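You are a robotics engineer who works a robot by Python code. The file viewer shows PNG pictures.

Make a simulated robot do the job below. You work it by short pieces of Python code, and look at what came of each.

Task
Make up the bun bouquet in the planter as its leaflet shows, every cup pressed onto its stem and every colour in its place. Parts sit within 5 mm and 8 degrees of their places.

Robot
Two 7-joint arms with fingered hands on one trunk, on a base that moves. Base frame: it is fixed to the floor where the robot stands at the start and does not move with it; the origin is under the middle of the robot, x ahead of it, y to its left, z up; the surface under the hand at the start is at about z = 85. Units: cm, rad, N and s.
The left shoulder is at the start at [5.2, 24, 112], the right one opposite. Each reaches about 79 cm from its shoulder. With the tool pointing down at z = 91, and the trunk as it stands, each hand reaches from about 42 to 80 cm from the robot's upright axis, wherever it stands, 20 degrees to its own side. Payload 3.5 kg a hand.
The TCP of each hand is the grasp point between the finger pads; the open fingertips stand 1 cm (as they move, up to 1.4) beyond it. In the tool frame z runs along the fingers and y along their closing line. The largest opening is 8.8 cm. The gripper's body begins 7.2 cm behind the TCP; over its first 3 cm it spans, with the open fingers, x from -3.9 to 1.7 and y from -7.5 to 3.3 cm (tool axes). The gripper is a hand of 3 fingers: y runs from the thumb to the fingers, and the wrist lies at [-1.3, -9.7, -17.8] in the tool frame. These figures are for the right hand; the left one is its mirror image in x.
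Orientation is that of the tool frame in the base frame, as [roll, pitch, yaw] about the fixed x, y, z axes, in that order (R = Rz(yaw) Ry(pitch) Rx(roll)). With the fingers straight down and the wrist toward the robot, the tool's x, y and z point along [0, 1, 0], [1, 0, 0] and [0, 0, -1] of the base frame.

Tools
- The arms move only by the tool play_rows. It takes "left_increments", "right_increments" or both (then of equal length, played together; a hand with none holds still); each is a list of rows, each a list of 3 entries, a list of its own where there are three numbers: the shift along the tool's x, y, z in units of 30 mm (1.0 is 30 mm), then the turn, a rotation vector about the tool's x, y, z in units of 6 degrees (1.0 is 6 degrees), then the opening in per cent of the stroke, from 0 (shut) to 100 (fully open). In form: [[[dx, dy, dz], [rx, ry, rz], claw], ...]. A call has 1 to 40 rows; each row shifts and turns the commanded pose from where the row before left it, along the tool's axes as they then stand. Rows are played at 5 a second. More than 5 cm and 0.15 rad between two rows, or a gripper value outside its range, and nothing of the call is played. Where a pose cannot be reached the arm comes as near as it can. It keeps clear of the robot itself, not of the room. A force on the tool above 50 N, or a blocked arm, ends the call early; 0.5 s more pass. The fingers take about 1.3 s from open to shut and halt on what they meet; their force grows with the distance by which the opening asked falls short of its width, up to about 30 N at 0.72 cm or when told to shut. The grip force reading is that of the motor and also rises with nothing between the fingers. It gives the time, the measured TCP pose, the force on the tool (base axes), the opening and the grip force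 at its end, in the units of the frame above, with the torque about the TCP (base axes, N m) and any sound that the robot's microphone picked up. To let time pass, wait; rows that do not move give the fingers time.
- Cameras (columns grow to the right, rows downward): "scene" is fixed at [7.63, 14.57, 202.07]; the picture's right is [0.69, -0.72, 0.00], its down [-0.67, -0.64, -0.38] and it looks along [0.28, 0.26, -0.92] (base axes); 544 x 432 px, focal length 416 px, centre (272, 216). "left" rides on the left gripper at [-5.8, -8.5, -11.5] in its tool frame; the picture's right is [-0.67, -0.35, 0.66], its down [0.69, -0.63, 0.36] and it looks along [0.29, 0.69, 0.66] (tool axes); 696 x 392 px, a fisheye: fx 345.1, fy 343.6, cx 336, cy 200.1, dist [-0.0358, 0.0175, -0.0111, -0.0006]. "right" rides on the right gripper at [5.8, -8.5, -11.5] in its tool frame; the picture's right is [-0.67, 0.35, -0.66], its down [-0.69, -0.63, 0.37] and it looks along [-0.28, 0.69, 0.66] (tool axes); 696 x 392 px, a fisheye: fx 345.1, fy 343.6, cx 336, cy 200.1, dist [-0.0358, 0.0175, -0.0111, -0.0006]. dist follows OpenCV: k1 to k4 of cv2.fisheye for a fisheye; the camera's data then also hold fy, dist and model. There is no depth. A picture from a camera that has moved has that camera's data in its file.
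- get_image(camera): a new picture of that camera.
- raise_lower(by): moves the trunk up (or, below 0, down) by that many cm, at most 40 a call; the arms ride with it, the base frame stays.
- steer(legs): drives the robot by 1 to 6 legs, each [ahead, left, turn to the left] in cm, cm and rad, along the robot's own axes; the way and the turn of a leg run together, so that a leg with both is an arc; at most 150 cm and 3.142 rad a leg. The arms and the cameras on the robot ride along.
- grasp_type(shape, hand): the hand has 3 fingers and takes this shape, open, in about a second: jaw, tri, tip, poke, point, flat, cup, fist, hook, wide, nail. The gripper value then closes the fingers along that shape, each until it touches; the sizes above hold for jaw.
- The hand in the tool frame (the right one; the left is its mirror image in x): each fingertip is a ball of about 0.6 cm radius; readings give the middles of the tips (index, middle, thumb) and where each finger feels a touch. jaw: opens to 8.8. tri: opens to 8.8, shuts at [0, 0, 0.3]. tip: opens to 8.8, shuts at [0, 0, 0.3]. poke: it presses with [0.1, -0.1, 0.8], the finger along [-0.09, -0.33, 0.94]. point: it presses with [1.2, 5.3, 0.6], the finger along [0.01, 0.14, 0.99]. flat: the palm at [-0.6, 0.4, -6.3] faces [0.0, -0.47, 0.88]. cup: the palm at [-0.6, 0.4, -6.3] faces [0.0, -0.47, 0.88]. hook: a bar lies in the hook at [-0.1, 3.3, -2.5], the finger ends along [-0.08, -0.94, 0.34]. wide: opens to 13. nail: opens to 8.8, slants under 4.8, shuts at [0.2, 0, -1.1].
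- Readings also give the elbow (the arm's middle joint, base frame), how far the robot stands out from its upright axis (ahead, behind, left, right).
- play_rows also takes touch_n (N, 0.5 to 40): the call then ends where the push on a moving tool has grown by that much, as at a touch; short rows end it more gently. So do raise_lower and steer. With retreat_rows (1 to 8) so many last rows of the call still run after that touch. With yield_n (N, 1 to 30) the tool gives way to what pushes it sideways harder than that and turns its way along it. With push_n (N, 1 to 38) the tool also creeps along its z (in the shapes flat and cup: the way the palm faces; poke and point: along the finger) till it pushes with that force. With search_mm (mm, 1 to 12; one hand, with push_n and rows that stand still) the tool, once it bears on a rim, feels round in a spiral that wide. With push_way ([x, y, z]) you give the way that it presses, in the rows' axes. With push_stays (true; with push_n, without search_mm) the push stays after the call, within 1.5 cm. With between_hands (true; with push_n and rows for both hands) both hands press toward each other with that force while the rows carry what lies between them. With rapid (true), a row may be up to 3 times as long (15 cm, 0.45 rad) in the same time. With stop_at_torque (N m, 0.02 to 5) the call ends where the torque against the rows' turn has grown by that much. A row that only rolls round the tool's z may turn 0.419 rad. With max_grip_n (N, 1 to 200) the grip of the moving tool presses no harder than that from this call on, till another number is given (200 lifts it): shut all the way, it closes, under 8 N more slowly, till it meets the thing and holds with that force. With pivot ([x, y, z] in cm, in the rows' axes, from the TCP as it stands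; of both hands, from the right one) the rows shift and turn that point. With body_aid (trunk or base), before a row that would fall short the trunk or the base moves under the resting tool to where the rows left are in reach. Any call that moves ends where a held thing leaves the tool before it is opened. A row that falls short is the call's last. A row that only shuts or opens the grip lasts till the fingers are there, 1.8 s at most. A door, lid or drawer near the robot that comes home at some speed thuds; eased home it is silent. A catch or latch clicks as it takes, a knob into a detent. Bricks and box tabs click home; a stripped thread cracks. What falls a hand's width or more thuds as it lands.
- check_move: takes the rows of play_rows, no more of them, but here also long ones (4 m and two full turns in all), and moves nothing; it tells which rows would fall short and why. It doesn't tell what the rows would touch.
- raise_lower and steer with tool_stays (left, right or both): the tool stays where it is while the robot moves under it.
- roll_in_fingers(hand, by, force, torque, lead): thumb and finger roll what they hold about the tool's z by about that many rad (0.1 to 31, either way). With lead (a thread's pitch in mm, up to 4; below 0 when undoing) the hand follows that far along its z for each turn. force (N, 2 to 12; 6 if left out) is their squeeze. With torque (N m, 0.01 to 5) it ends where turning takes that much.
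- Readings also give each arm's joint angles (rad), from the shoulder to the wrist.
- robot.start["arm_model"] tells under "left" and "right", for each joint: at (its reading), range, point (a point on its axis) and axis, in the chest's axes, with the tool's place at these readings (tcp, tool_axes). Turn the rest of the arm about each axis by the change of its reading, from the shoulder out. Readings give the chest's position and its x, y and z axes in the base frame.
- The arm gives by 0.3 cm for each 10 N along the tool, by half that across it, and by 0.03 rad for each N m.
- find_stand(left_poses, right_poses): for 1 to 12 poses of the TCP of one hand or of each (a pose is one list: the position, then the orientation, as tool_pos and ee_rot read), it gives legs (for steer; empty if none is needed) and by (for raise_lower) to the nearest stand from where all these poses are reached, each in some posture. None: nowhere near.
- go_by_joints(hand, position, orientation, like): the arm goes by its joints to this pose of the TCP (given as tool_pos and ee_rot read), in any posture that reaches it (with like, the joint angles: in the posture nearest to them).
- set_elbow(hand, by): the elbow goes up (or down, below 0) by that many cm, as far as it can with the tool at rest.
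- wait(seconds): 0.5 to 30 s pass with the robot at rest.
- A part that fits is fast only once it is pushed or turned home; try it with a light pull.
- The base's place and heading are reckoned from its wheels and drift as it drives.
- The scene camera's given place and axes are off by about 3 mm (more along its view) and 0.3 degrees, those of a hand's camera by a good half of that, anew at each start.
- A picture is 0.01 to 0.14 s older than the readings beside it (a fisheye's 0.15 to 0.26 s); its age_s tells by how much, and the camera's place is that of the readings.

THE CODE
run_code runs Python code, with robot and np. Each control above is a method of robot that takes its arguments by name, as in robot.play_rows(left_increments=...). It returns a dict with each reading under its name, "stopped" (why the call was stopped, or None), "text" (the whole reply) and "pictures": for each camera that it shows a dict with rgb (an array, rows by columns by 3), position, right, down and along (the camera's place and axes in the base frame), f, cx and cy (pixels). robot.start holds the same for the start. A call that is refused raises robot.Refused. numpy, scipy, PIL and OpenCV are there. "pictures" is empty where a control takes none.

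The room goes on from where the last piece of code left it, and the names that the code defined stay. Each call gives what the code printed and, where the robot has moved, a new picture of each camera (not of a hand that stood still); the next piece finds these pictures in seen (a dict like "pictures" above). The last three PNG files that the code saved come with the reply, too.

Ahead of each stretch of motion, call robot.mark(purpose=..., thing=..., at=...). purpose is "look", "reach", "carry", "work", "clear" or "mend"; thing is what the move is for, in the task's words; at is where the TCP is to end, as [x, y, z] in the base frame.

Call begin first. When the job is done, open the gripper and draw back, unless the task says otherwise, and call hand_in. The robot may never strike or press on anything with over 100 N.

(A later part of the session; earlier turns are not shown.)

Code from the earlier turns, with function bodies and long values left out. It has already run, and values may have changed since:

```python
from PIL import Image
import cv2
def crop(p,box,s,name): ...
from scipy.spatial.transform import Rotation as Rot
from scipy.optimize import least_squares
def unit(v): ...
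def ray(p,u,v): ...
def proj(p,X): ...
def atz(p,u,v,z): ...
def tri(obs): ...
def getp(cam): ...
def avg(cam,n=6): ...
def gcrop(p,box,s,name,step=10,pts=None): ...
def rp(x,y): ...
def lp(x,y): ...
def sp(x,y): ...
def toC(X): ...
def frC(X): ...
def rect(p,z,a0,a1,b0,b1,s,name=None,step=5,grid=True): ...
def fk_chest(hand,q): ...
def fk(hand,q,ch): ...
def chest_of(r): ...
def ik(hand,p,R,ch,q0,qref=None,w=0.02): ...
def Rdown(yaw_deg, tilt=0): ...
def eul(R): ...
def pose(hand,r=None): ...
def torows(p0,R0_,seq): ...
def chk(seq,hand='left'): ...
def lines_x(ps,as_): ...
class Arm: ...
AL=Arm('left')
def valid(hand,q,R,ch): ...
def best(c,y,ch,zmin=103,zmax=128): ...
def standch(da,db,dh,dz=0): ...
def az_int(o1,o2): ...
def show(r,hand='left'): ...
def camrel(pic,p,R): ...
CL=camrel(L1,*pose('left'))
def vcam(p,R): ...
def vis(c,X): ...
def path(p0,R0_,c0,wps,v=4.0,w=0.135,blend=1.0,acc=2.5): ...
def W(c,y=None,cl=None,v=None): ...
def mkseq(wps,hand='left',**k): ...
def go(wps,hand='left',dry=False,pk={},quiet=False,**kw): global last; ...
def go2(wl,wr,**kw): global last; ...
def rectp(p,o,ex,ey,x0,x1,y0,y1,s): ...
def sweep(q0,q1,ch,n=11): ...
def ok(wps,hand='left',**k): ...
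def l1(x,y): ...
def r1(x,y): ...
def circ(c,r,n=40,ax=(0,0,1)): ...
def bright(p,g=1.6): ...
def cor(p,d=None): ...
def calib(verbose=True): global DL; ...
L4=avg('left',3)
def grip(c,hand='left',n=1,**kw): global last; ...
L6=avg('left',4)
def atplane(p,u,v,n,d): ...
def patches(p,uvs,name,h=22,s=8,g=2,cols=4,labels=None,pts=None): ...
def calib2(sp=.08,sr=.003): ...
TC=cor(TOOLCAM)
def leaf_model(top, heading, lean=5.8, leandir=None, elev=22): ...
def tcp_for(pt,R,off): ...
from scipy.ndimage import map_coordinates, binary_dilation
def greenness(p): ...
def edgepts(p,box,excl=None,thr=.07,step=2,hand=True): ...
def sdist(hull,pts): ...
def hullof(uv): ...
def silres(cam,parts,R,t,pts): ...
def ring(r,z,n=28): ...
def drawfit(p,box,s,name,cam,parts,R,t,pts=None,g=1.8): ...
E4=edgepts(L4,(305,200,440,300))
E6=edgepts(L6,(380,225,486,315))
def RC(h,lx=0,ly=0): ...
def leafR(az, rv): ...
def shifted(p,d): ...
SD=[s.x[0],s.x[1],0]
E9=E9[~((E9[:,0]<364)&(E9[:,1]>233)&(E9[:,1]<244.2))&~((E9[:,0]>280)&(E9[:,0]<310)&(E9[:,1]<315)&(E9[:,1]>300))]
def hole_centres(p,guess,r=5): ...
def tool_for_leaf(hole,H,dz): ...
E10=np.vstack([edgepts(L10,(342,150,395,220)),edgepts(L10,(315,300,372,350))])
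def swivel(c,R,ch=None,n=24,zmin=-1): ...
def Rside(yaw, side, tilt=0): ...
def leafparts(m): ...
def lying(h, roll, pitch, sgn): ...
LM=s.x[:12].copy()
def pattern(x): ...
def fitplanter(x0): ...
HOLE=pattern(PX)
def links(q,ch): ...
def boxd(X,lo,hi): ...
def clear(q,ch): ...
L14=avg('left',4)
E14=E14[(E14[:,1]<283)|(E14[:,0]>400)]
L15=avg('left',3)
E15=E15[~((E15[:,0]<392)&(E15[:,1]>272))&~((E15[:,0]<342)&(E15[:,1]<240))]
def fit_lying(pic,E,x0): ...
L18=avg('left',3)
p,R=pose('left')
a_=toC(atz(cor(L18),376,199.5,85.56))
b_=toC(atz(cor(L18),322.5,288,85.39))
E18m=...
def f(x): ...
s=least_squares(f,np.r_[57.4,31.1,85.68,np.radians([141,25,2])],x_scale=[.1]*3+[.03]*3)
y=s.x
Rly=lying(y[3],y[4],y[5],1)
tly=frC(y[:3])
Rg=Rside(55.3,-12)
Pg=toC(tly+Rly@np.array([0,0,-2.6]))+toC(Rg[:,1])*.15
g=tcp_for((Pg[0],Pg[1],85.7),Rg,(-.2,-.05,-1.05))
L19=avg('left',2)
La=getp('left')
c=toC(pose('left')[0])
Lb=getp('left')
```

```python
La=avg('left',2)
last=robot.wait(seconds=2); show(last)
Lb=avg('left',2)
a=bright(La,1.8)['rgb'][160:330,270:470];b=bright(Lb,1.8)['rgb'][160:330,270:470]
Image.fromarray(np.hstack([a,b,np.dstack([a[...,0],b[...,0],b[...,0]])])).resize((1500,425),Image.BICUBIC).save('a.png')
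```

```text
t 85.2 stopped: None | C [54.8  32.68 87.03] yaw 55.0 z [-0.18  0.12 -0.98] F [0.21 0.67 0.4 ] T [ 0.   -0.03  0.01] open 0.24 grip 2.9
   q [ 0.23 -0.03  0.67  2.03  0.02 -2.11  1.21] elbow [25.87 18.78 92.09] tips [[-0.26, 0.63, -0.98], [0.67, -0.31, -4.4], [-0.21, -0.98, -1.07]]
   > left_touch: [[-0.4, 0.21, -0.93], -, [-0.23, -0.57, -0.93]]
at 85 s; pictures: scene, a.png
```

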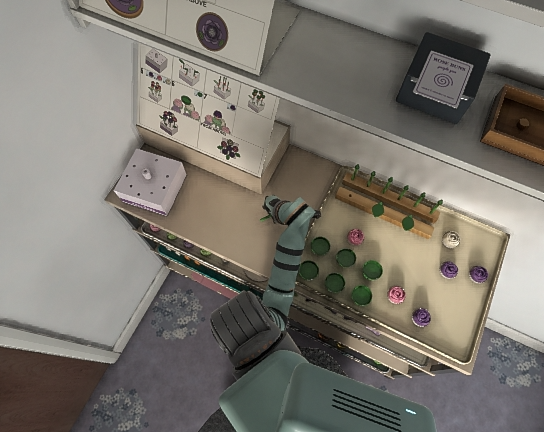

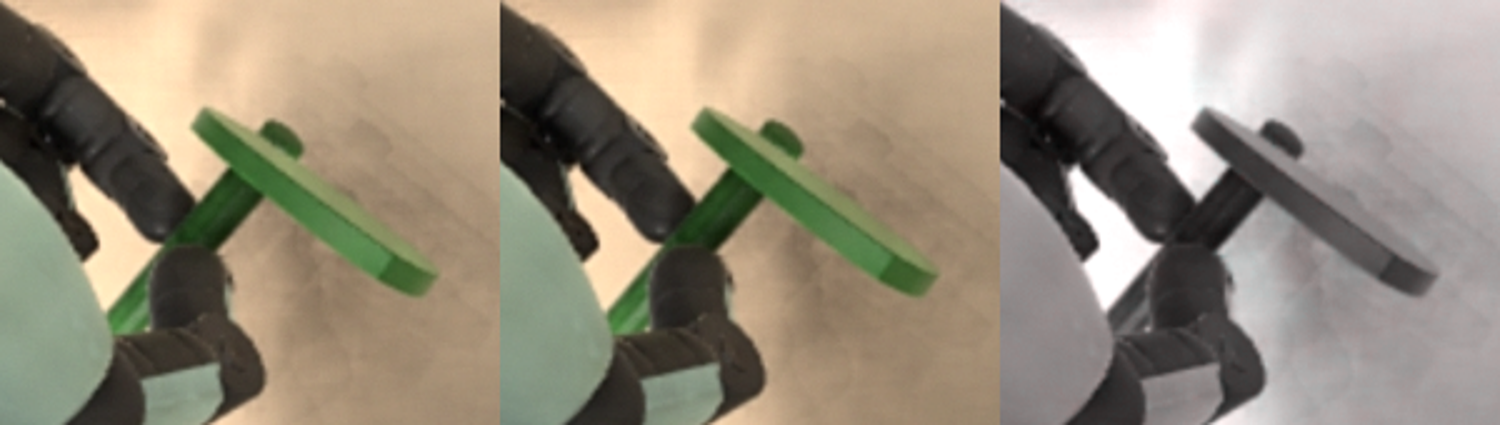

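```python
def model_edges(pic,cam,parts,R,t,rng=4,step=3,gmin=.02,need_bg=True):
    x=cv2.GaussianBlur(pic['rgb'].astype(np.float32),(0,0),.5); hs=[hullof(proj(cam,P_@R.T+t)) for P_ in parts]; out=[]
    tt=np.arange(-rng-2,rng+2.01,.25)
    for i,h in enumerate(hs):
        hh=np.vstack([h,h[:1]]); d=np.r_[0,np.cumsum(np.linalg.norm(np.diff(hh,axis=0),axis=1))]; ss=np.arange(0,d[-1],step)
        at=lambda s_:np.c_[np.interp(s_%d[-1],d,hh[:,0]),np.interp(s_%d[-1],d,hh[:,1])]
        P_=at(ss); T_=at(ss+1)-at(ss-1); N=np.c_[T_[:,1],-T_[:,0]]; N/=np.linalg.norm(N,axis=1)[:,None]; N*=np.sign(((P_-h.mean(0))*N).sum(1))[:,None]
        keep=np.ones(len(P_),bool)
        for j,g in enumerate(hs):
            if j!=i: keep&=sdist(g,P_)>1.5
        for p_,n in zip(P_[keep],N[keep]):
            if not(6<p_[0]<x.shape[1]-6 and 6<p_[1]<x.shape[0]-6): continue
            prof=np.stack([map_coordinates(x[...,k],[p_[1]+tt*n[1],p_[0]+tt*n[0]],order=1,mode='nearest') for k in range(3)],1)
            sig=prof[:,0]+prof[:,2]; gr=np.gradient(cv2.GaussianBlur(sig[:,None],(0,0),1.5)[:,0]); k=8+np.argmax(gr[8:-8])
            i_,o_=prof[k-7],prof[k+7]
            if (i_[1]-max(i_[0],i_[2]))/(i_.sum()+15)<gmin or o_[0]+o_[2]<1.25*(i_[0]+i_[2])+4: continue
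            if need_bg and (o_[0]<o_[1]*.98 or o_[0]<45): continue
            w=np.clip(gr[k-4:k+5]-.5*gr[k],0,None); out.append(p_+n*(tt[k-4:k+5]@w/w.sum()))
    return np.array(out).reshape(-1,2)
def touches(r=None):
    import re
    r=last if r is None else r; t=r.get('left_touch')
    if t is None: return []
    return [np.array(v,float) for v in t if v is not None and not isinstance(v,str) and len(v)==3]
print(last.get('left_touch'))
def fit_held(pic,parts,R0_,t0,anchor,sa=.08,S=None,iters=(5,3,2),rad=None,prior=None):
    R,t=R0_,t0
    if S is not None: pS,RS=pose('left')
    for rng in iters:
        E=model_edges(pic,TC,parts,R,t,rng); ES=model_edges(S,S,parts,RS@R,pS+RS@t,2,1,need_bg=False) if S is not None else np.zeros((0,2))
        def f(x):
            R_=Rot.from_rotvec(x[3:6]).as_matrix()@R; t_=t+x[:3]; d=(anchor-t_)@R_
            r=[silres(TC,parts,R_,t_,E)/.7,d[:2]/sa]
            if len(ES): r.append(silres(S,parts,RS@R_,pS+RS@t_+x[6:9],ES)/.4)
            r.append(x[6:9]/.15)
            if prior is not None: r.append(prior(R_,t_))
            return np.concatenate(r)
        s=least_squares(f,np.zeros(9),loss='soft_l1',x_scale=[.1]*3+[.03]*3+[.1]*3); R=Rot.from_rotvec(s.x[3:6]).as_matrix()@R; t=t+s.x[:3]
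    print('n',len(E),len(ES),'rms %.2f'%np.sqrt(np.mean(s.fun**2)),'anchor',(anchor-t)@R,'scene off',toC(s.x[6:9]),'sd rot',np.degrees(np.sqrt(np.diag(np.linalg.pinv(s.jac.T@s.jac))[3:6])))
    return R,t,E,ES,s.x[6:9]
L20=avg('left',5); S9=shifted(avg('scene',8),SD); p,R=pose('left')
anchor=np.array([-.3,-.19,-.92])
man=np.array([(352,202.5),(346,210),(400,229.5),(444,268),(437,277),(400,256),(378,207.5),(390,217),(360,228),(349,240.5),(374,240),(358,256),(313,284),(326,269)])
R0_=R.T@Rly; t0=anchor+R0_[:,2]*2.7
def f(x):
    R_=Rot.from_rotvec(x[3:6]).as_matrix()@R0_; t_=t0+x[:3]; return np.r_[silres(TC,leafparts(LM),R_,t_,man),((anchor-t_)@R_)[:2]/.05]
s=least_squares(f,np.zeros(6),x_scale=[.1]*3+[.03]*3); R0_=Rot.from_rotvec(s.x[3:6]).as_matrix()@R0_; t0=t0+s.x[:3]; print(s.cost)
for S_ in (None,S9):
    Rh,th,E,ES,so=fit_held(L20,leafparts(LM),R0_,t0,anchor,S=S_); print('top',th,'down',-Rh[:,2],'blade',Rh[:,0],'foot',th-Rh[:,2]*LM[8])
drawfit(L20,(280,180,470,320),6,'a.png',TC,leafparts(LM),Rh,th,E)
drawfit(S9,(250,190,295,235),16,'b.png',S9,leafparts(LM),R@Rh,p+R@th+so,ES,g=1.3)
```

```text
[[-0.4, 0.21, -0.93], None, [-0.23, -0.57, -0.93]]
3.5430110825847057
n 73 0 rms 0.66 anchor [-0.26 -0.02 -2.73] scene off [0. 0. 0.] sd rot [0.33 0.19 0.16]
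top [-2.97 -0.44 -1.5 ] down [0.99 0.01 0.16] blade [ 0.1  -0.83 -0.55] foot [ 3.55 -0.39 -0.42]
n 73 21 rms 0.67 anchor [-0.26 -0.02 -2.73] scene off [-0.09 -0.03 -0.03] sd rot [0.32 0.19 0.16]
top [-2.97 -0.44 -1.5 ] down [0.99 0.01 0.16] blade [ 0.1  -0.83 -0.55] foot [ 3.55 -0.39 -0.42]
at 85 s; pictures: a.png, b.png
```

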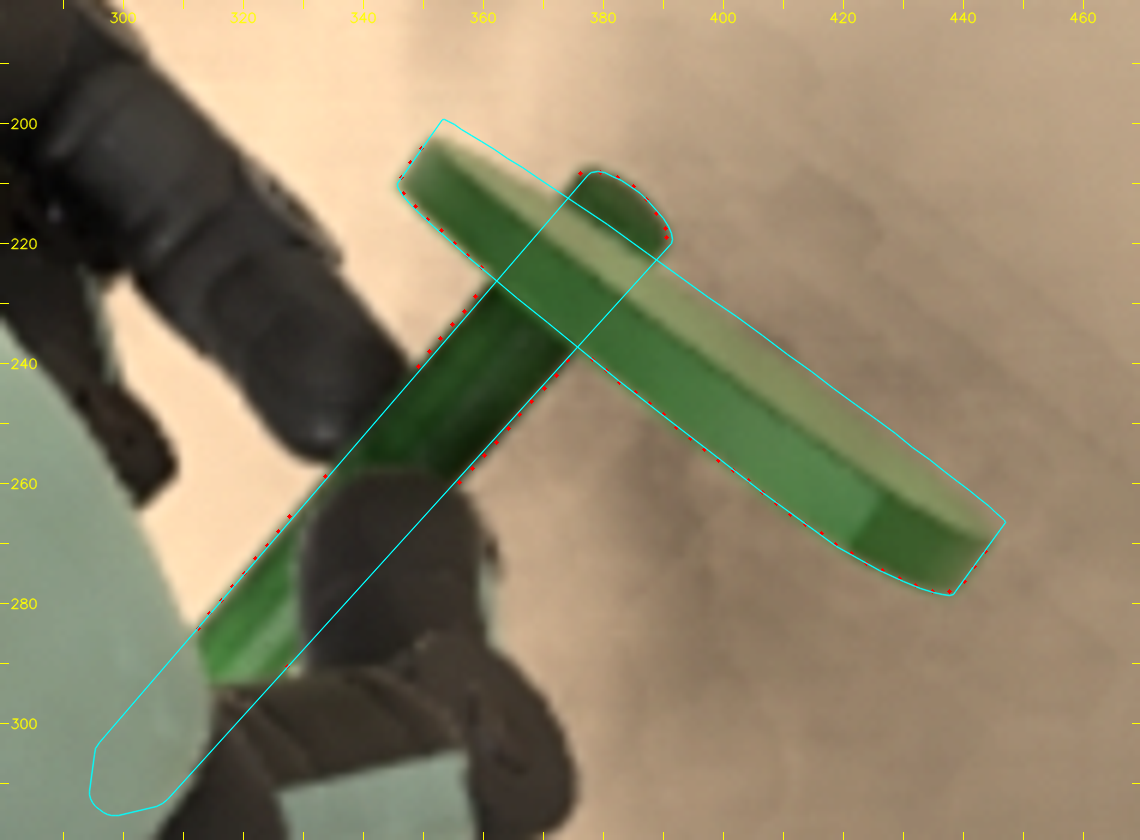

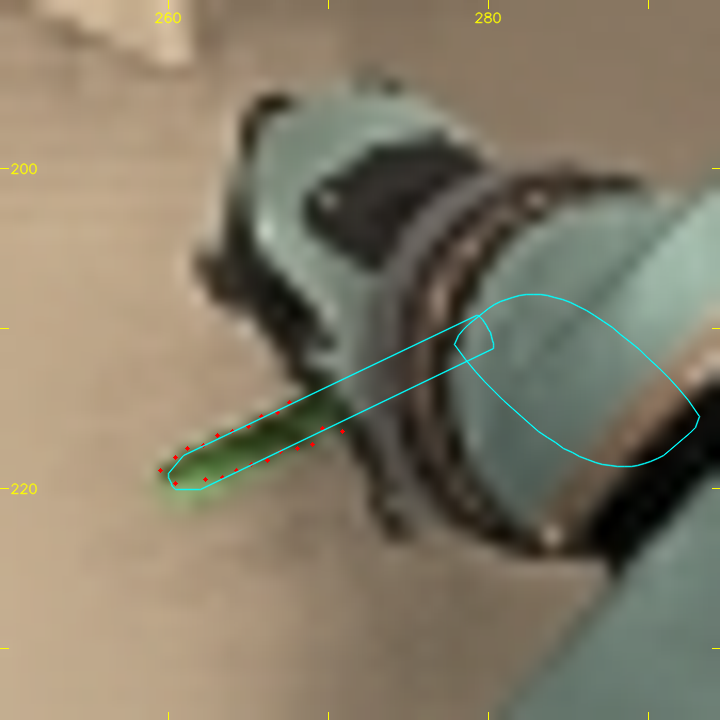

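```python
man=np.array([(352,202.3),(360,205.5),(368,210.2),(395,227.3),(410,238.6),(425,250.8),(437,261.3),(444.3,269.3)])
def tipfeat(m):
    bx=np.array([np.cos(m[1]),0,np.sin(m[1])]); bn=np.array([-np.sin(m[1]),0,np.cos(m[1])]); c=(m[5]+m[0])*bx+[0,0,m[4]]; return np.array([c+bn*m[9]/2,c-bn*m[9]/2])
Rb,tb=Rh,th
def f(x):
    R_=Rot.from_rotvec(x[3:6]).as_matrix()@Rb; t_=tb+x[:3]; P_=leafparts(LM)
    return np.r_[silres(TC,P_,R_,t_,E)/.7,silres(TC,P_,R_,t_,man)/.3,(proj(TC,tipfeat(LM)@R_.T+t_)-[(427,261.5),(421.3,270)]).ravel()/.5,((anchor-t_)@R_)[:2]/.04,silres(S9,P_,R@R_,p+R@t_+x[6:9],ES)/.5,x[6:9]/.15]
s=least_squares(f,np.zeros(9),x_scale=[.1]*3+[.03]*3+[.1]*3); Rh=Rot.from_rotvec(s.x[3:6]).as_matrix()@Rb; th=tb+s.x[:3]
print(s.cost,'top',th,'down',-Rh[:,2],'blade',Rh[:,0],'foot',th-Rh[:,2]*LM[8],(anchor-th)@Rh,toC(s.x[6:9]))
drawfit(L20,(280,180,470,320),6,'a.png',TC,leafparts(LM),Rh,th,np.vstack([E,man,proj(TC,tipfeat(LM)@Rh.T+th)]))
HELD=dict(R=Rh,t=th); 
def leafpose(hole,H,dz):
    R=RC(H)@HELD['R'].T; ft=HELD['t']-HELD['R'][:,2]*LM[8]; return toC(frC(np.array(hole)+[0,0,dz])-R@ft),R
c,R_=leafpose(HOLE['lR'],259.2,-2); print(c,'z',toC(R_[:,2]),'y',toC(R_[:,1]),'wrist',c+toC(R_@AL.wt),'cam',c+toC(R_@CL[0]))
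for nm,pt in dict(mid=(1.4,-.3,-4.4),midpip=(1.7,3,-3),knuck=(2.4,3.3,-6),thumb=(1.3,-3,-4),body=(3.9,3.3,-7.2),body2=(3.9,-7.5,-7.2)).items(): print(nm,c+toC(R_@np.array(pt)))
swivel(c,R_)
```

```text
129.20703958976563 top [-2.89 -0.33 -1.36] down [0.99 0.01 0.16] blade [ 0.09 -0.83 -0.55] foot [ 3.63 -0.28 -0.32] [-0.11 -0.05 -2.63] [-0.08 -0.11 -0.05]
[47.75 64.08 94.35] z [ 0.91  0.38 -0.16] y [-0.39  0.92 -0.01] wrist [35.16 48.24 95.99] cam [ 41.29  52.22 102.07]
mid [43.66 62.01 93.66]
midpip [43.61 65.57 93.12]
knuck [40.66 64.65 92.89]
thumb [45.09 59.69 93.72]
body [39.35 64.08 91.6 ]
body2 [43.56 54.14 91.7 ]
   [-0.64  0.41  0.67  1.8  -0.47 -0.99 -2.95] [  7.89  40.68 100.89] 0.05
   [-0.73  0.54  0.55  1.79 -0.4  -1.12 -2.75] [  7.96  43.74 104.04] 0.25
   [-0.82  0.72  0.4   1.79 -0.29 -1.28 -2.51] [  9.21  47.11 108.25] 0.33
   [-0.89  0.91  0.27  1.78 -0.16 -1.43 -2.27] [ 11.66  49.69 112.45] 0.26
   [-0.94  1.1   0.13  1.78 -0.01 -1.56 -2.02] [ 15.15  51.32 116.36] 0.22
   [-0.95  1.3  -0.04  1.78  0.15 -1.67 -1.78] [ 19.45  51.88 119.76] 0.20
   [-0.89  1.51 -0.27  1.78  0.32 -1.75 -1.54] [ 24.42  51.3  122.45] 0.26
   [-0.55  1.7  -0.79  1.8   0.49 -1.8  -1.29] [ 29.97  49.48 124.21] 0.60
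   [ 0.5   1.74 -2.02  1.81  0.58 -1.81 -1.06] [ 35.27  46.76 124.68] 0.55
   [ 0.9   0.45  2.52  1.8   1.01 -1.07  0.04] [ 44.04  22.   103.6 ] 0.05
   [ 0.9   0.45  2.51  1.8   1.01 -1.06  0.05] [ 43.99  21.96 103.53] 0.05
   [ 0.78  0.3   2.35  1.8   0.97 -0.9   0.21] [40.38 20.23 99.65] 0.21
   [ 0.63  0.17  2.17  1.81  0.88 -0.73  0.42] [35.87 19.52 96.3 ] 0.40
   [ 0.45  0.07  1.96  1.82  0.71 -0.58  0.7 ] [30.74 19.95 93.72] 0.47
   [ 0.26  0.01  1.73  1.82  0.42 -0.47  1.13] [25.35 21.52 92.14] 0.41
   [ 0.05  0.    1.5   1.82  0.03 -0.44  1.69] [20.19 24.11 91.68] 0.40
   [-0.14  0.04  1.27  1.82 -0.29 -0.51  2.23] [15.65 27.47 92.35] 0.44
   [-0.32  0.12  1.06  1.81 -0.46 -0.63  2.66] [11.99 31.37 94.05] 0.34
   [-0.46  0.22  0.89  1.81 -0.5  -0.76  2.95] [ 9.66 35.03 96.3 ] 0.05
at 85 s; pictures: a.png
```

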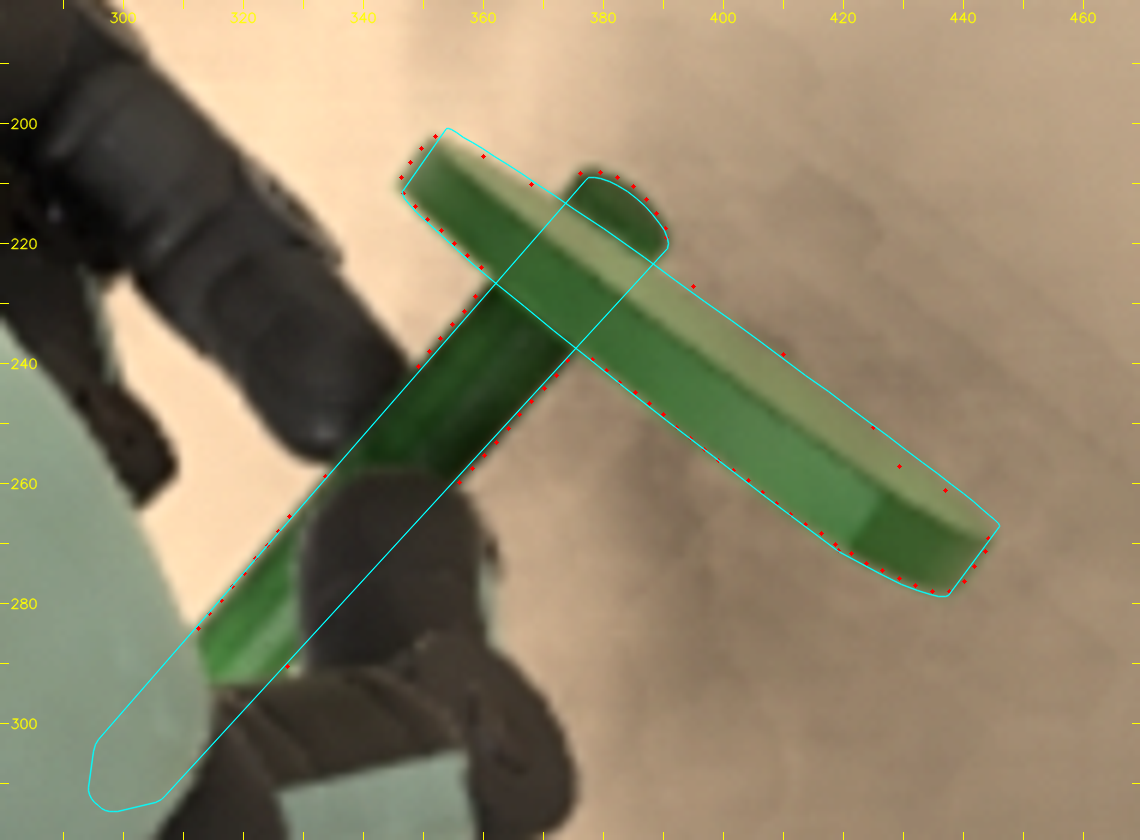

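```python
views=[]  # (cam, R, t, E, extra)
views.append([cor(L4),RC(180.3,.01,-.06),frC([69.72,13.68,92.03]),E4,lambda R,t,P_:[(toC(t)[2]-92.05)/.1,(toC(t-R[:,2]*3.7)[2]-88.35)/.1]])
views.append([cor(L6),RC(185,.03,-.06),frC([70.37,13.56,92.02]),E6,lambda R,t,P_:[(toC(t)[2]-92.05)/.1]])
views.append([TC,leafR(-.64,[-.12,-.45,0]),np.array([.72,.9,-2.15]),E9,lambda R,t,P_:[]])
views.append([TC,leafR(-.48,[-.73,-1.11,0]),np.array([1.28,-.2,-1.47]),E10,lambda R,t,P_:[]])
tb_=lambda R,t,P_:[((P_[1][28:]@R.T+t)[:,2].min()-85.05)/.1,((P_[0]@R.T+t)[:,2].min()-85.0)/.1]
views.append([cor(L14),lying(np.radians(145.6),np.radians(25.5),.035,1),frC([57.99,31.08,85.8]),E14,tb_])
views.append([cor(L15),lying(np.radians(145.6),np.radians(25.5),.035,1),frC([57.77,31.12,85.7]),E15,tb_])
views.append([TC,Rh,th,np.vstack([E,man,man]),lambda R,t,P_:((anchor-t)@R)[:2]/.03])
tips_=[(4,[(440.5,277.5),(438,286.5)]),(6,[(427,261.5),(421.3,270)])]
def f(x):
    m=x[:12]; P_=leafparts(m); r=[]
    for i,(cam,R_,t_,E_,ex_) in enumerate(views):
        d=x[12+6*i:18+6*i]; R_=Rot.from_rotvec(d[3:]).as_matrix()@R_; t_=t_+d[:3]; r+=[silres(cam,P_,R_,t_,E_)/.5,ex_(R_,t_,P_)]
        for j,uv in tips_:
            if j==i: r.append((proj(cam,tipfeat(m)@R_.T+t_)-uv).ravel()/.7)
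    r.append([(m[8]-6.6)/.1]); return np.concatenate(r)
s=least_squares(f,np.r_[LM,np.zeros(6*len(views))],loss='soft_l1',x_scale=np.r_[[.1]*12,([.1]*3+[.03]*3)*len(views)],max_nfev=30)
print(s.x[:12],np.degrees(s.x[1]),np.sqrt(np.mean(s.fun**2))); LM=s.x[:12].copy(); d=s.x[-6:]
Rh=Rot.from_rotvec(d[3:]).as_matrix()@views[-1][1]; th=views[-1][2]+d[:3]
print('top',th,'down',-Rh[:,2],'blade',Rh[:,0],'foot',th-Rh[:,2]*LM[8],(anchor-th)@Rh); HELD=dict(R=Rh,t=th)
drawfit(L20,(280,180,470,320),6,'a.png',TC,leafparts(LM),Rh,th,None)
```

```text
[ 5.93  0.36  1.73  0.76 -0.39 -0.15  1.02  0.36  6.65  0.3   0.46  0.54] 20.629862739474714 0.7003473613546971
top [-2.92 -0.31 -1.36] down [0.98 0.02 0.18] blade [ 0.11 -0.83 -0.54] foot [ 3.63 -0.21 -0.17] [-0.05 -0.07 -2.66]
at 85 s; pictures: a.png
```

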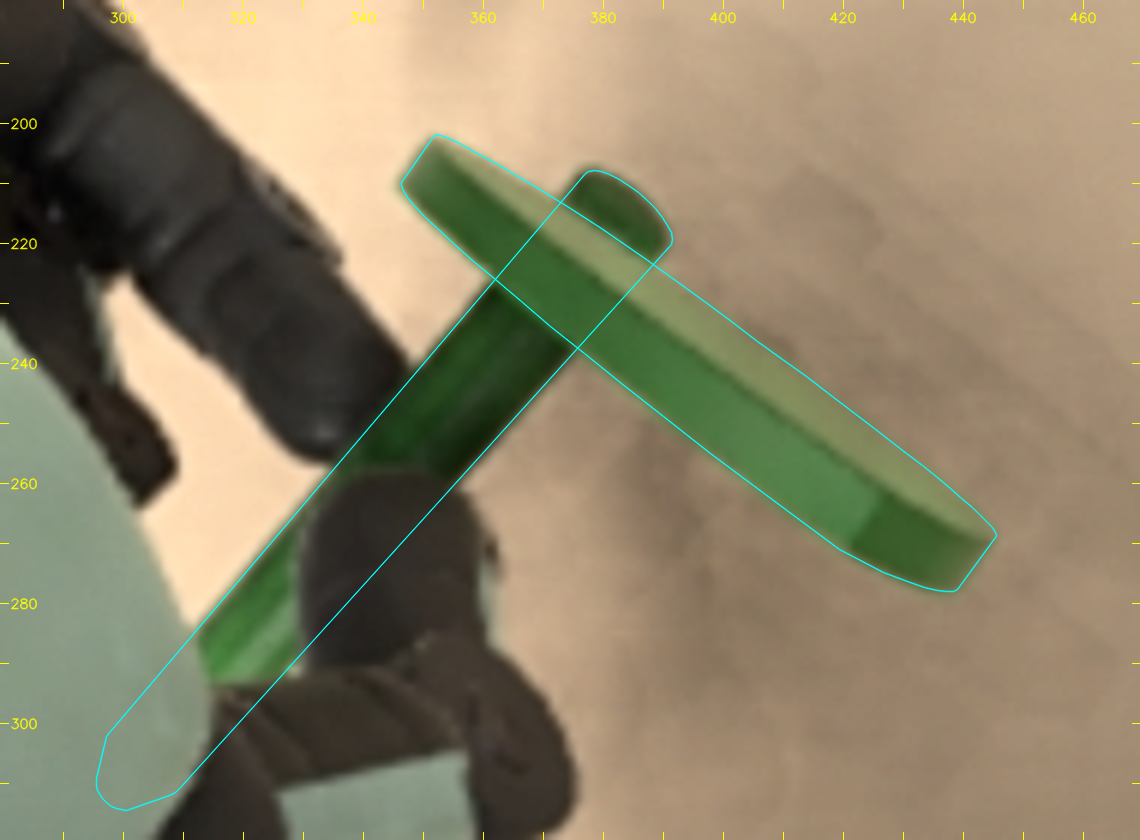

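```python
cI,RI=leafpose(HOLE['lR'],259.2,-2)
robot.mark(purpose='carry',thing='first leaf to the right leaf hole of the planter',at=list(map(float,frC(cI))))
R_now=pose('left')[1]; mid=lambda Ra,Rb,t: Ra@Rot.from_rotvec(t*Rot.from_matrix(Ra.T@Rb).as_rotvec()).as_matrix()
go([((54,35,92),mid(R_now,RI,.12),0,2.5),((49.5,55,100),mid(R_now,RI,.85),0,3),(cI+[0,0,4.5],RI,0,2)],pk=dict(w=.11,blend=1.5))
print(clear(np.array(last['left_joint angles']),chest_of(last)))
L21=avg('left',5); S10=shifted(avg('scene',8),SD); p,R=pose('left')
drawfit(L21,(230,100,520,340),4.5,'a.png',TC,leafparts(LM),Rh,th,np.array([proj(cor(L21),frC(v)) for v in HOLE.values()]),g=1.4)
drawfit(S10,(120,150,200,220),13,'b.png',S10,leafparts(LM),R@Rh,p+R@th,np.array([proj(S10,frC(v)) for v in HOLE.values()]),g=1.3)
```

```text
t 90.2 stopped: None | C [47.59 63.85 98.77] yaw 112.9 z [ 0.91  0.38 -0.17] F [ 0.09  0.29 -1.  ] T [ 0.    0.   -0.03] open 0.21 grip 3.2
   q [-0.4   0.17  1.05  1.96 -0.22 -0.82  2.6 ] elbow [10.82 33.82 95.11] tips [[-0.26, 0.63, -0.98], [0.67, -0.31, -4.4], [-0.21, -0.98, -1.07]]
   > left_touch: [[-0.28, 0.22, -0.84], -, [-0.26, -0.52, -0.87]]
   > left joints allow a turn about the tool's z of: [0.524, -2.269]
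11.9 fore-counter
at 90 s; pictures: scene, left, a.png, b.png
```

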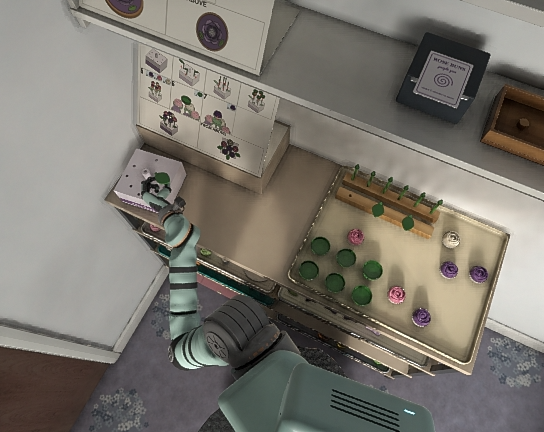

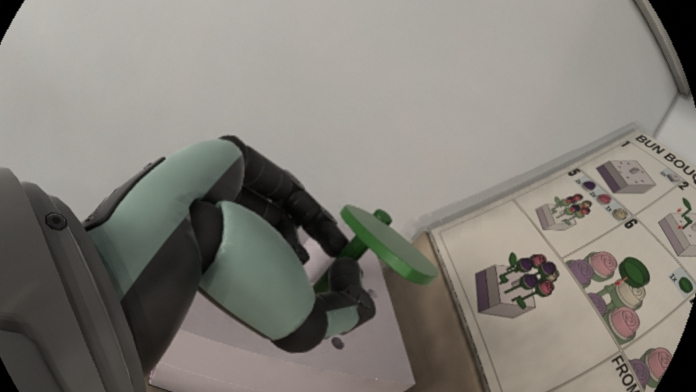

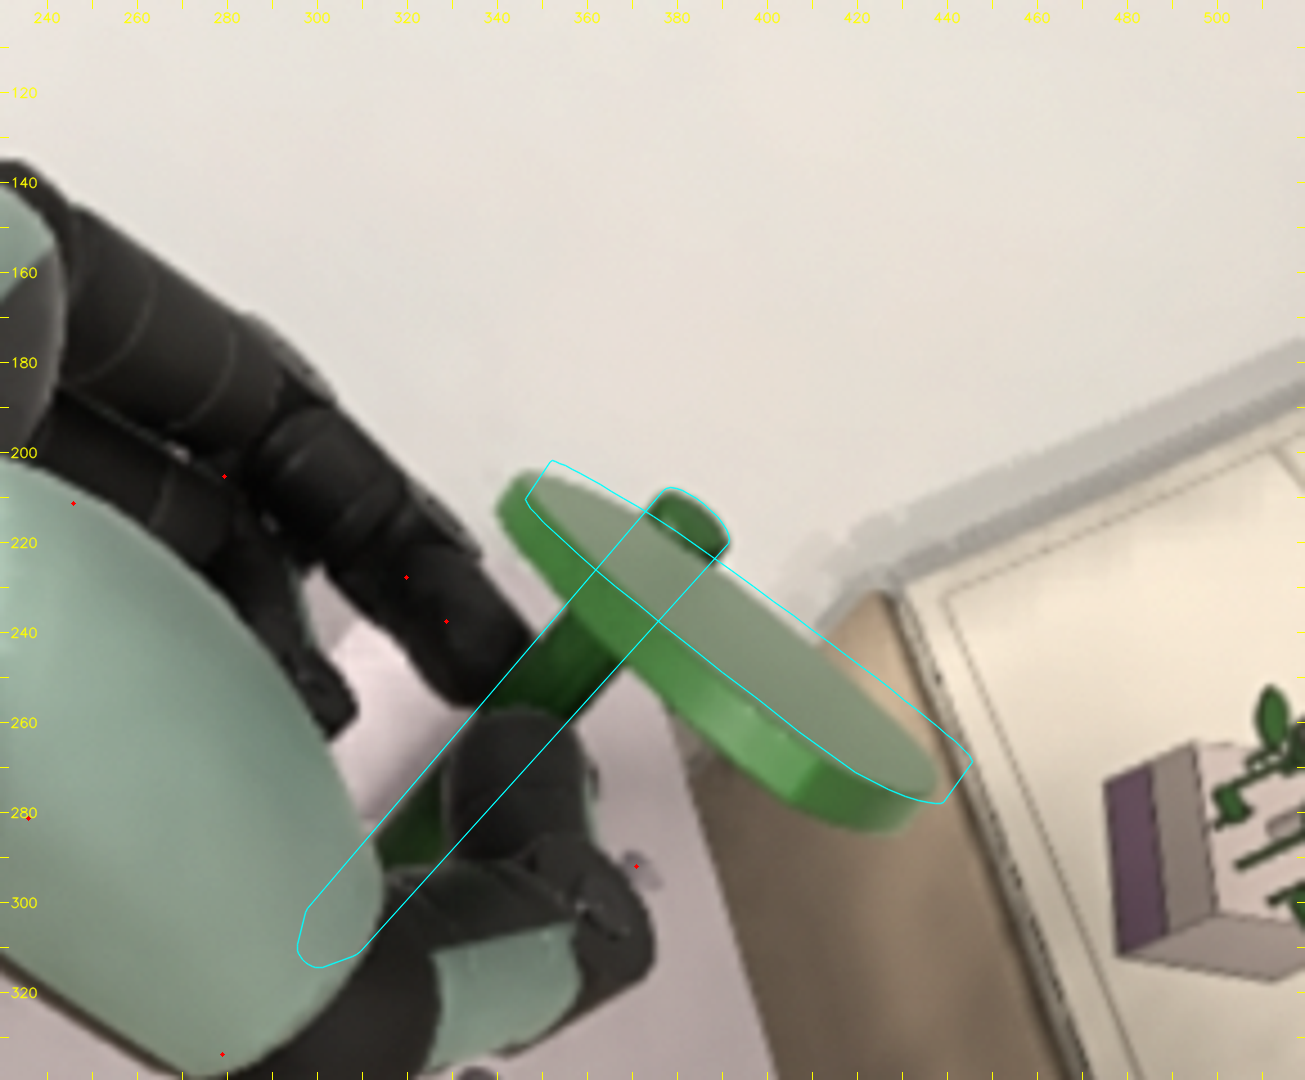

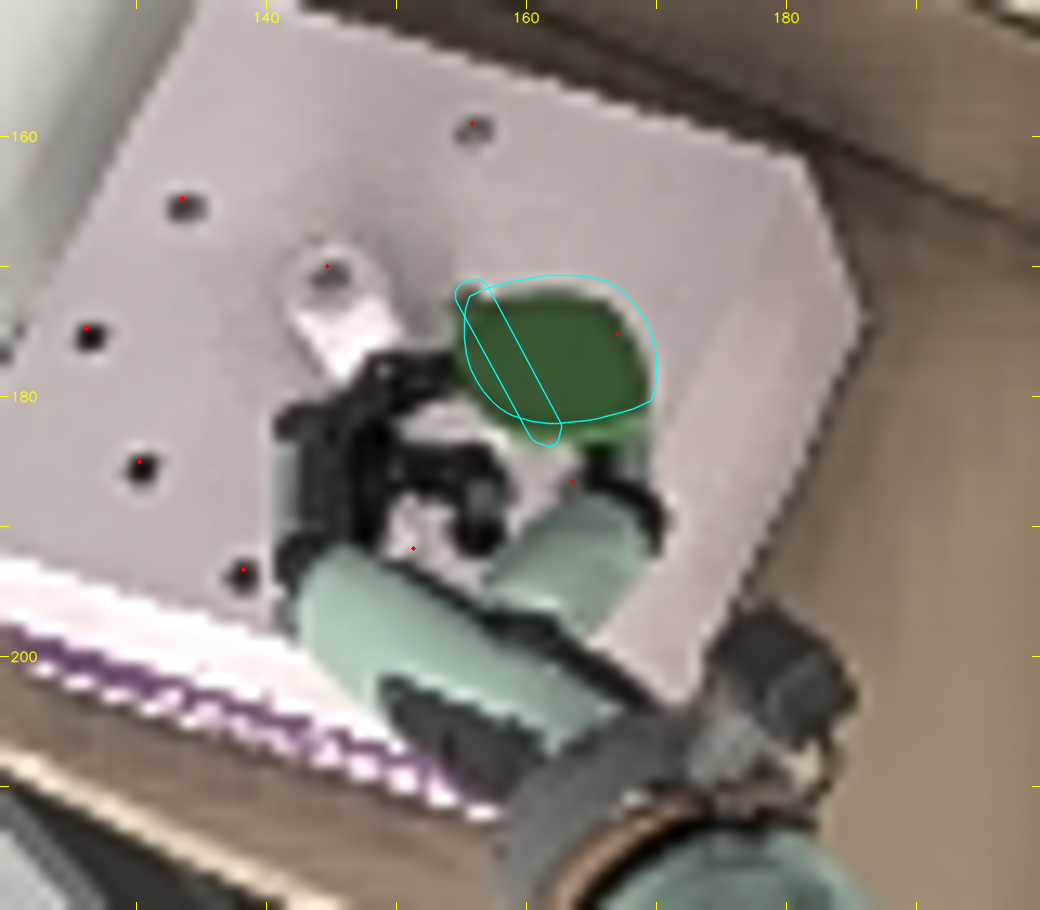

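```python
def fit_held2(pic,R0_,t0,anchor,man=None,tip=None,S=None,sa=.04,iters=(6,3,2)):
    P_=leafparts(LM); R_,t_=R0_,t0; pS,RS=pose('left')
    for it,rng in enumerate((0,)+iters):
        E=model_edges(pic,TC,P_,R_,t_,rng) if rng else np.zeros((0,2)); ES=model_edges(S,S,P_,RS@R_,pS+RS@t_,2,1,need_bg=True) if (S is not None and rng) else np.zeros((0,2))
        def f(x):
            Rx=Rot.from_rotvec(x[3:6]).as_matrix()@R_; tx=t_+x[:3]; r=[((anchor-tx)@Rx)[:2]/sa,x[6:9]/.12,x[:6]/np.r_[[1.]*3,[.3]*3]]
            if len(E): r.append(silres(TC,P_,Rx,tx,E)/.7)
            if man is not None: r.append(silres(TC,P_,Rx,tx,np.array(man))/.5)
            if tip is not None: r.append((proj(TC,tipfeat(LM)@Rx.T+tx)-tip).ravel()/.7)
            if len(ES): r.append(silres(S,P_,RS@Rx,pS+RS@tx+x[6:9],ES)/.5)
            return np.concatenate(r)
        s=least_squares(f,np.zeros(9),loss='soft_l1' if rng else 'linear',x_scale=[.1]*3+[.03]*3+[.1]*3); R_=Rot.from_rotvec(s.x[3:6]).as_matrix()@R_; t_=t_+s.x[:3]
    print('n',len(E),len(ES),'rms %.2f'%np.sqrt(np.mean(s.fun**2)),'anchor',(anchor-t_)@R_,'scene off',toC(s.x[6:9]))
    ft=t_-R_[:,2]*LM[8]; xw=toC(RS@R_[:,0]); print('top',t_,'foot',ft,'| world foot',toC(pS+RS@ft),'down',toC(RS@-R_[:,2]),'heading %.1f'%(np.degrees(np.arctan2(xw[1],xw[0]))%360))
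    return R_,t_,E,ES
def px(box,s,pts): return np.array([(box[0]+x/s-.5,box[1]+y/s-.5) for x,y in pts])
bx=(230,100); man=px(bx,4.5,[(497,510),(510,482),(530,470),(580,480),(640,513),(740,580),(820,645),(890,712),(930,760),(934,790),(905,828),(870,832),(820,820),(770,787),(700,728),(640,673),(560,594),(520,550),(670,488),(705,502),(729,540),(550,625),(600,690),(385,830)])
Rh,th,E,ES=fit_held2(L21,Rh,th,np.array([-.27,-.17,-.87]),man,px(bx,4.5,[(818,760),(792,803)]),S10)
drawfit(L21,(290,180,470,360),6,'a.png',TC,leafparts(LM),Rh,th,np.vstack([E]+[proj(cor(L21),circ(frC(HOLE[k]),.43,16)) for k in ('B','BR')]),g=1.5)
drawfit(S10,(135,160,185,200),16,'b.png',S10,leafparts(LM),R@Rh,p+R@th,ES,g=1.3)
```

```text
n 74 23 rms 0.90 anchor [-0.08 -0.09 -2.71] scene off [-0.25  0.1  -0.01]
top [-2.91 -0.42 -1.44] foot [ 3.57 -0.09  0.02] | world foot [47.1  63.48 95.25] down [ 0.03  0.05 -1.  ] heading 257.0
at 90 s; pictures: a.png, b.png
```

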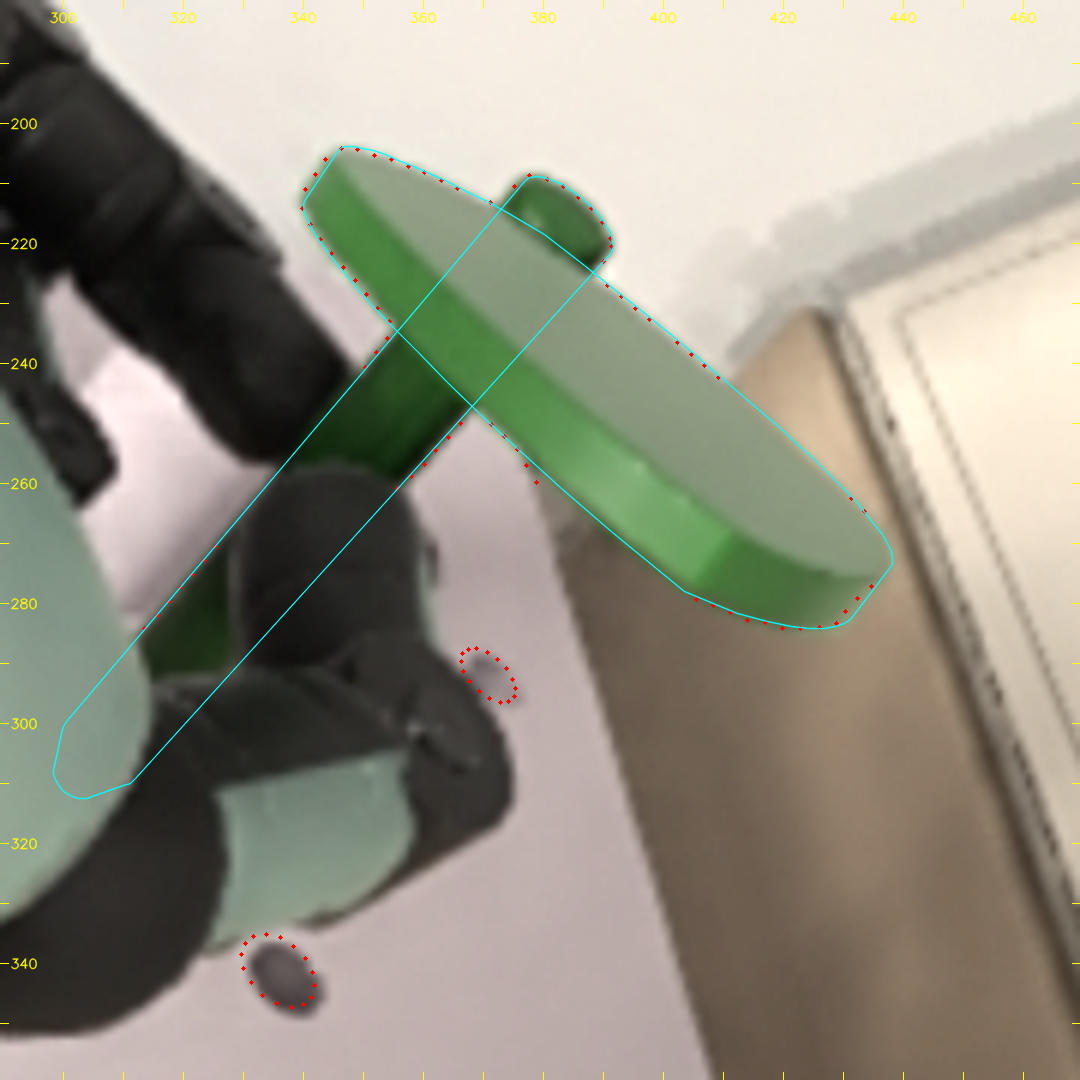

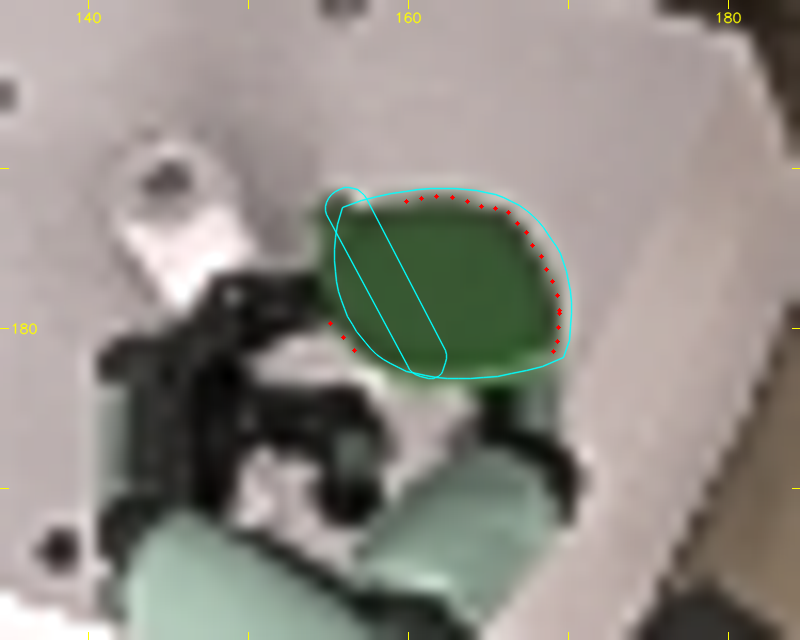

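```python
HELD=dict(R=Rh,t=th)
c0,RI=leafpose(HOLE['lR'],259.2,0); print(c0)
go([(c0+[0,0,.8],RI,0,.8),(c0-[0,0,1.0],RI,0,.3),(c0-[0,0,2.0],RI,0,.4)],touch_n=2)
L22=avg('left',3)
drawfit(L22,(290,180,470,360),5,'a.png',TC,leafparts(LM),Rh,th,np.vstack([proj(cor(L22),circ(frC(HOLE[k]),.43,16)) for k in ('B','BR','lR')]),g=1.5)
```

```text
[47.63 64.01 96.29]
t 93.3 stopped: None | C [47.54 64.07 94.15] yaw 115.0 z [ 0.89  0.4  -0.22] F [ 0.2  -1.01  0.  ] T [0.03 0.01 0.02] open 0.17 grip 3.3
   q [-0.34  0.13  1.05  1.87 -0.29 -0.79  2.6 ] elbow [11.71 31.6  94.14] tips [[-0.26, 0.63, -0.98], [0.67, -0.31, -4.4], [-0.21, -0.98, -1.07]]
   > left_touch: [[-0.28, 0.2, -0.82], -, [-0.01, -0.62, -0.78]]
   > left joints allow a turn about the tool's z of: [0.524, -2.094]
at 93 s; pictures: scene, left, a.png
```

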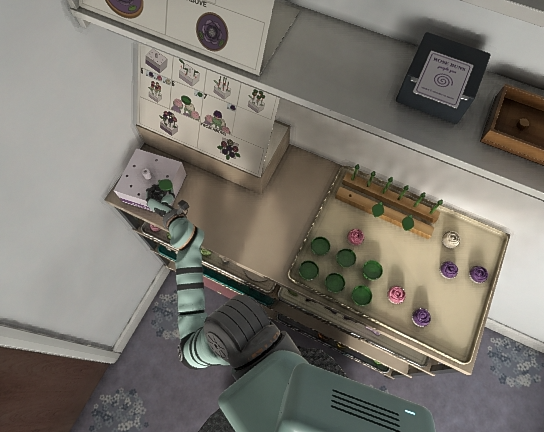

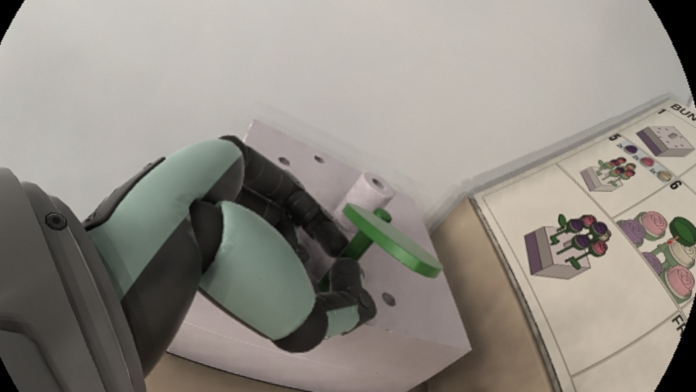

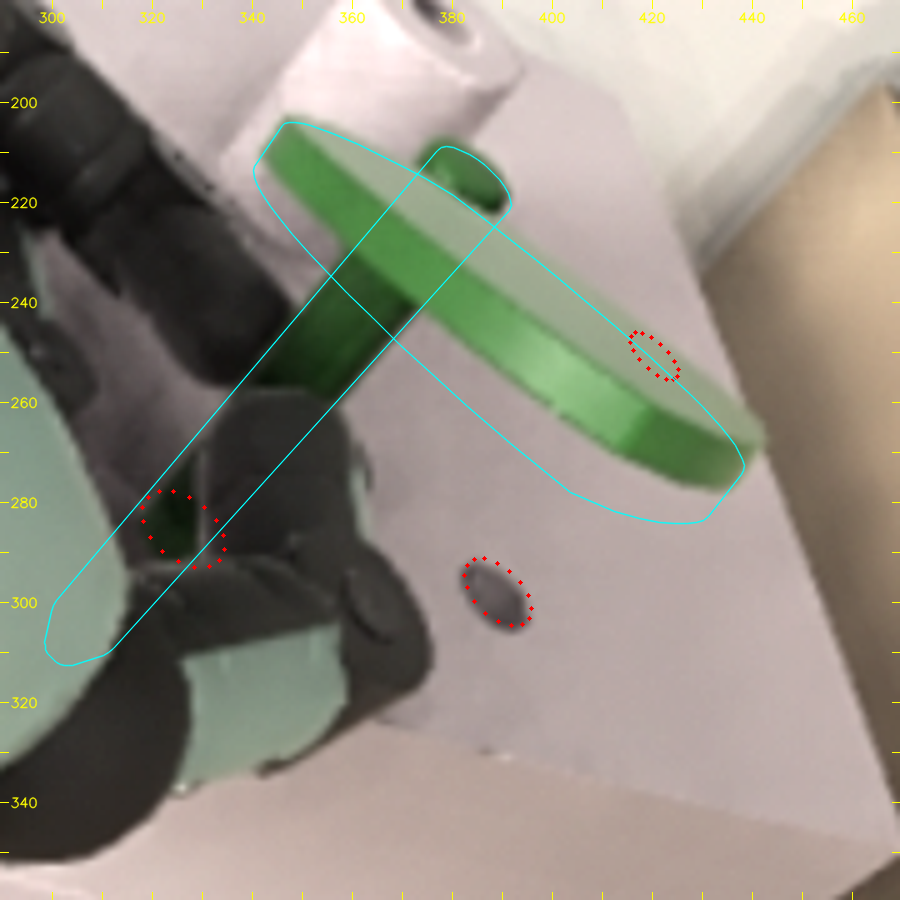

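```python
c=toC(pose('left')[0])
go([(c-[0,0,1.0],None,0,.2)],touch_n=2)
L23=avg('left',3); S11=shifted(avg('scene',8),SD)
bx=(290,180); man=px(bx,5,[(260,160),(290,117),(350,133),(415,165),(520,225),(640,315),(740,400),(764,445),(725,490),(680,487),(615,460),(520,392),(420,318),(335,240),(445,138),(485,160),(510,205),(300,308),(370,345)])
Rh2,th2,E,ES=fit_held2(L23,Rh,th,np.array([-.15,-.2,-.8]),man,px(bx,5,[(645,420),(618,460)]),None)
drawfit(L23,(290,180,470,360),5,'a.png',TC,leafparts(LM),Rh2,th2,E,g=1.5)
```

```text
t 94.6 stopped: stopped in row 4 (left hand): the force on the tool changed by as much as was asked; the commanded pose now lies on the row's line, as far along as the tool got | C [47.52 63.88 94.08] yaw 115.1 z [ 0.89  0.4  -0.23] F [ 0.13 -0.57  1.  ] T [0.01 0.02 0.  ] open 0.21 grip 4.8
   q [-0.33  0.13  1.05  1.87 -0.3  -0.78  2.6 ] elbow [12.25 31.9  94.01] tips [[-0.44, 0.51, -0.97], [0.73, -0.28, -4.62], [-0.21, -0.98, -1.07]]
   > left_touch: [[-0.27, 0.02, -0.82], [1.38, 2.34, -2.34], [-0.16, -0.6, -0.83]]
   > left joints allow a turn about the tool's z of: [0.524, -2.094]
   > stopped in row 4 (left hand): the force on the tool changed by as much as was asked; the commanded pose now lies on the row's line, as far along as the tool got
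n 68 0 rms 1.46 anchor [-0.08 -0.09 -2.89] scene off [-0.  0. -0.]
top [-2.97 -0.35 -1.43] foot [ 3.51 -0.27  0.08] | world foot [47.06 63.19 90.66] down [ 0.02 -0.03 -1.  ] heading 261.3
at 95 s; pictures: scene, a.png
```

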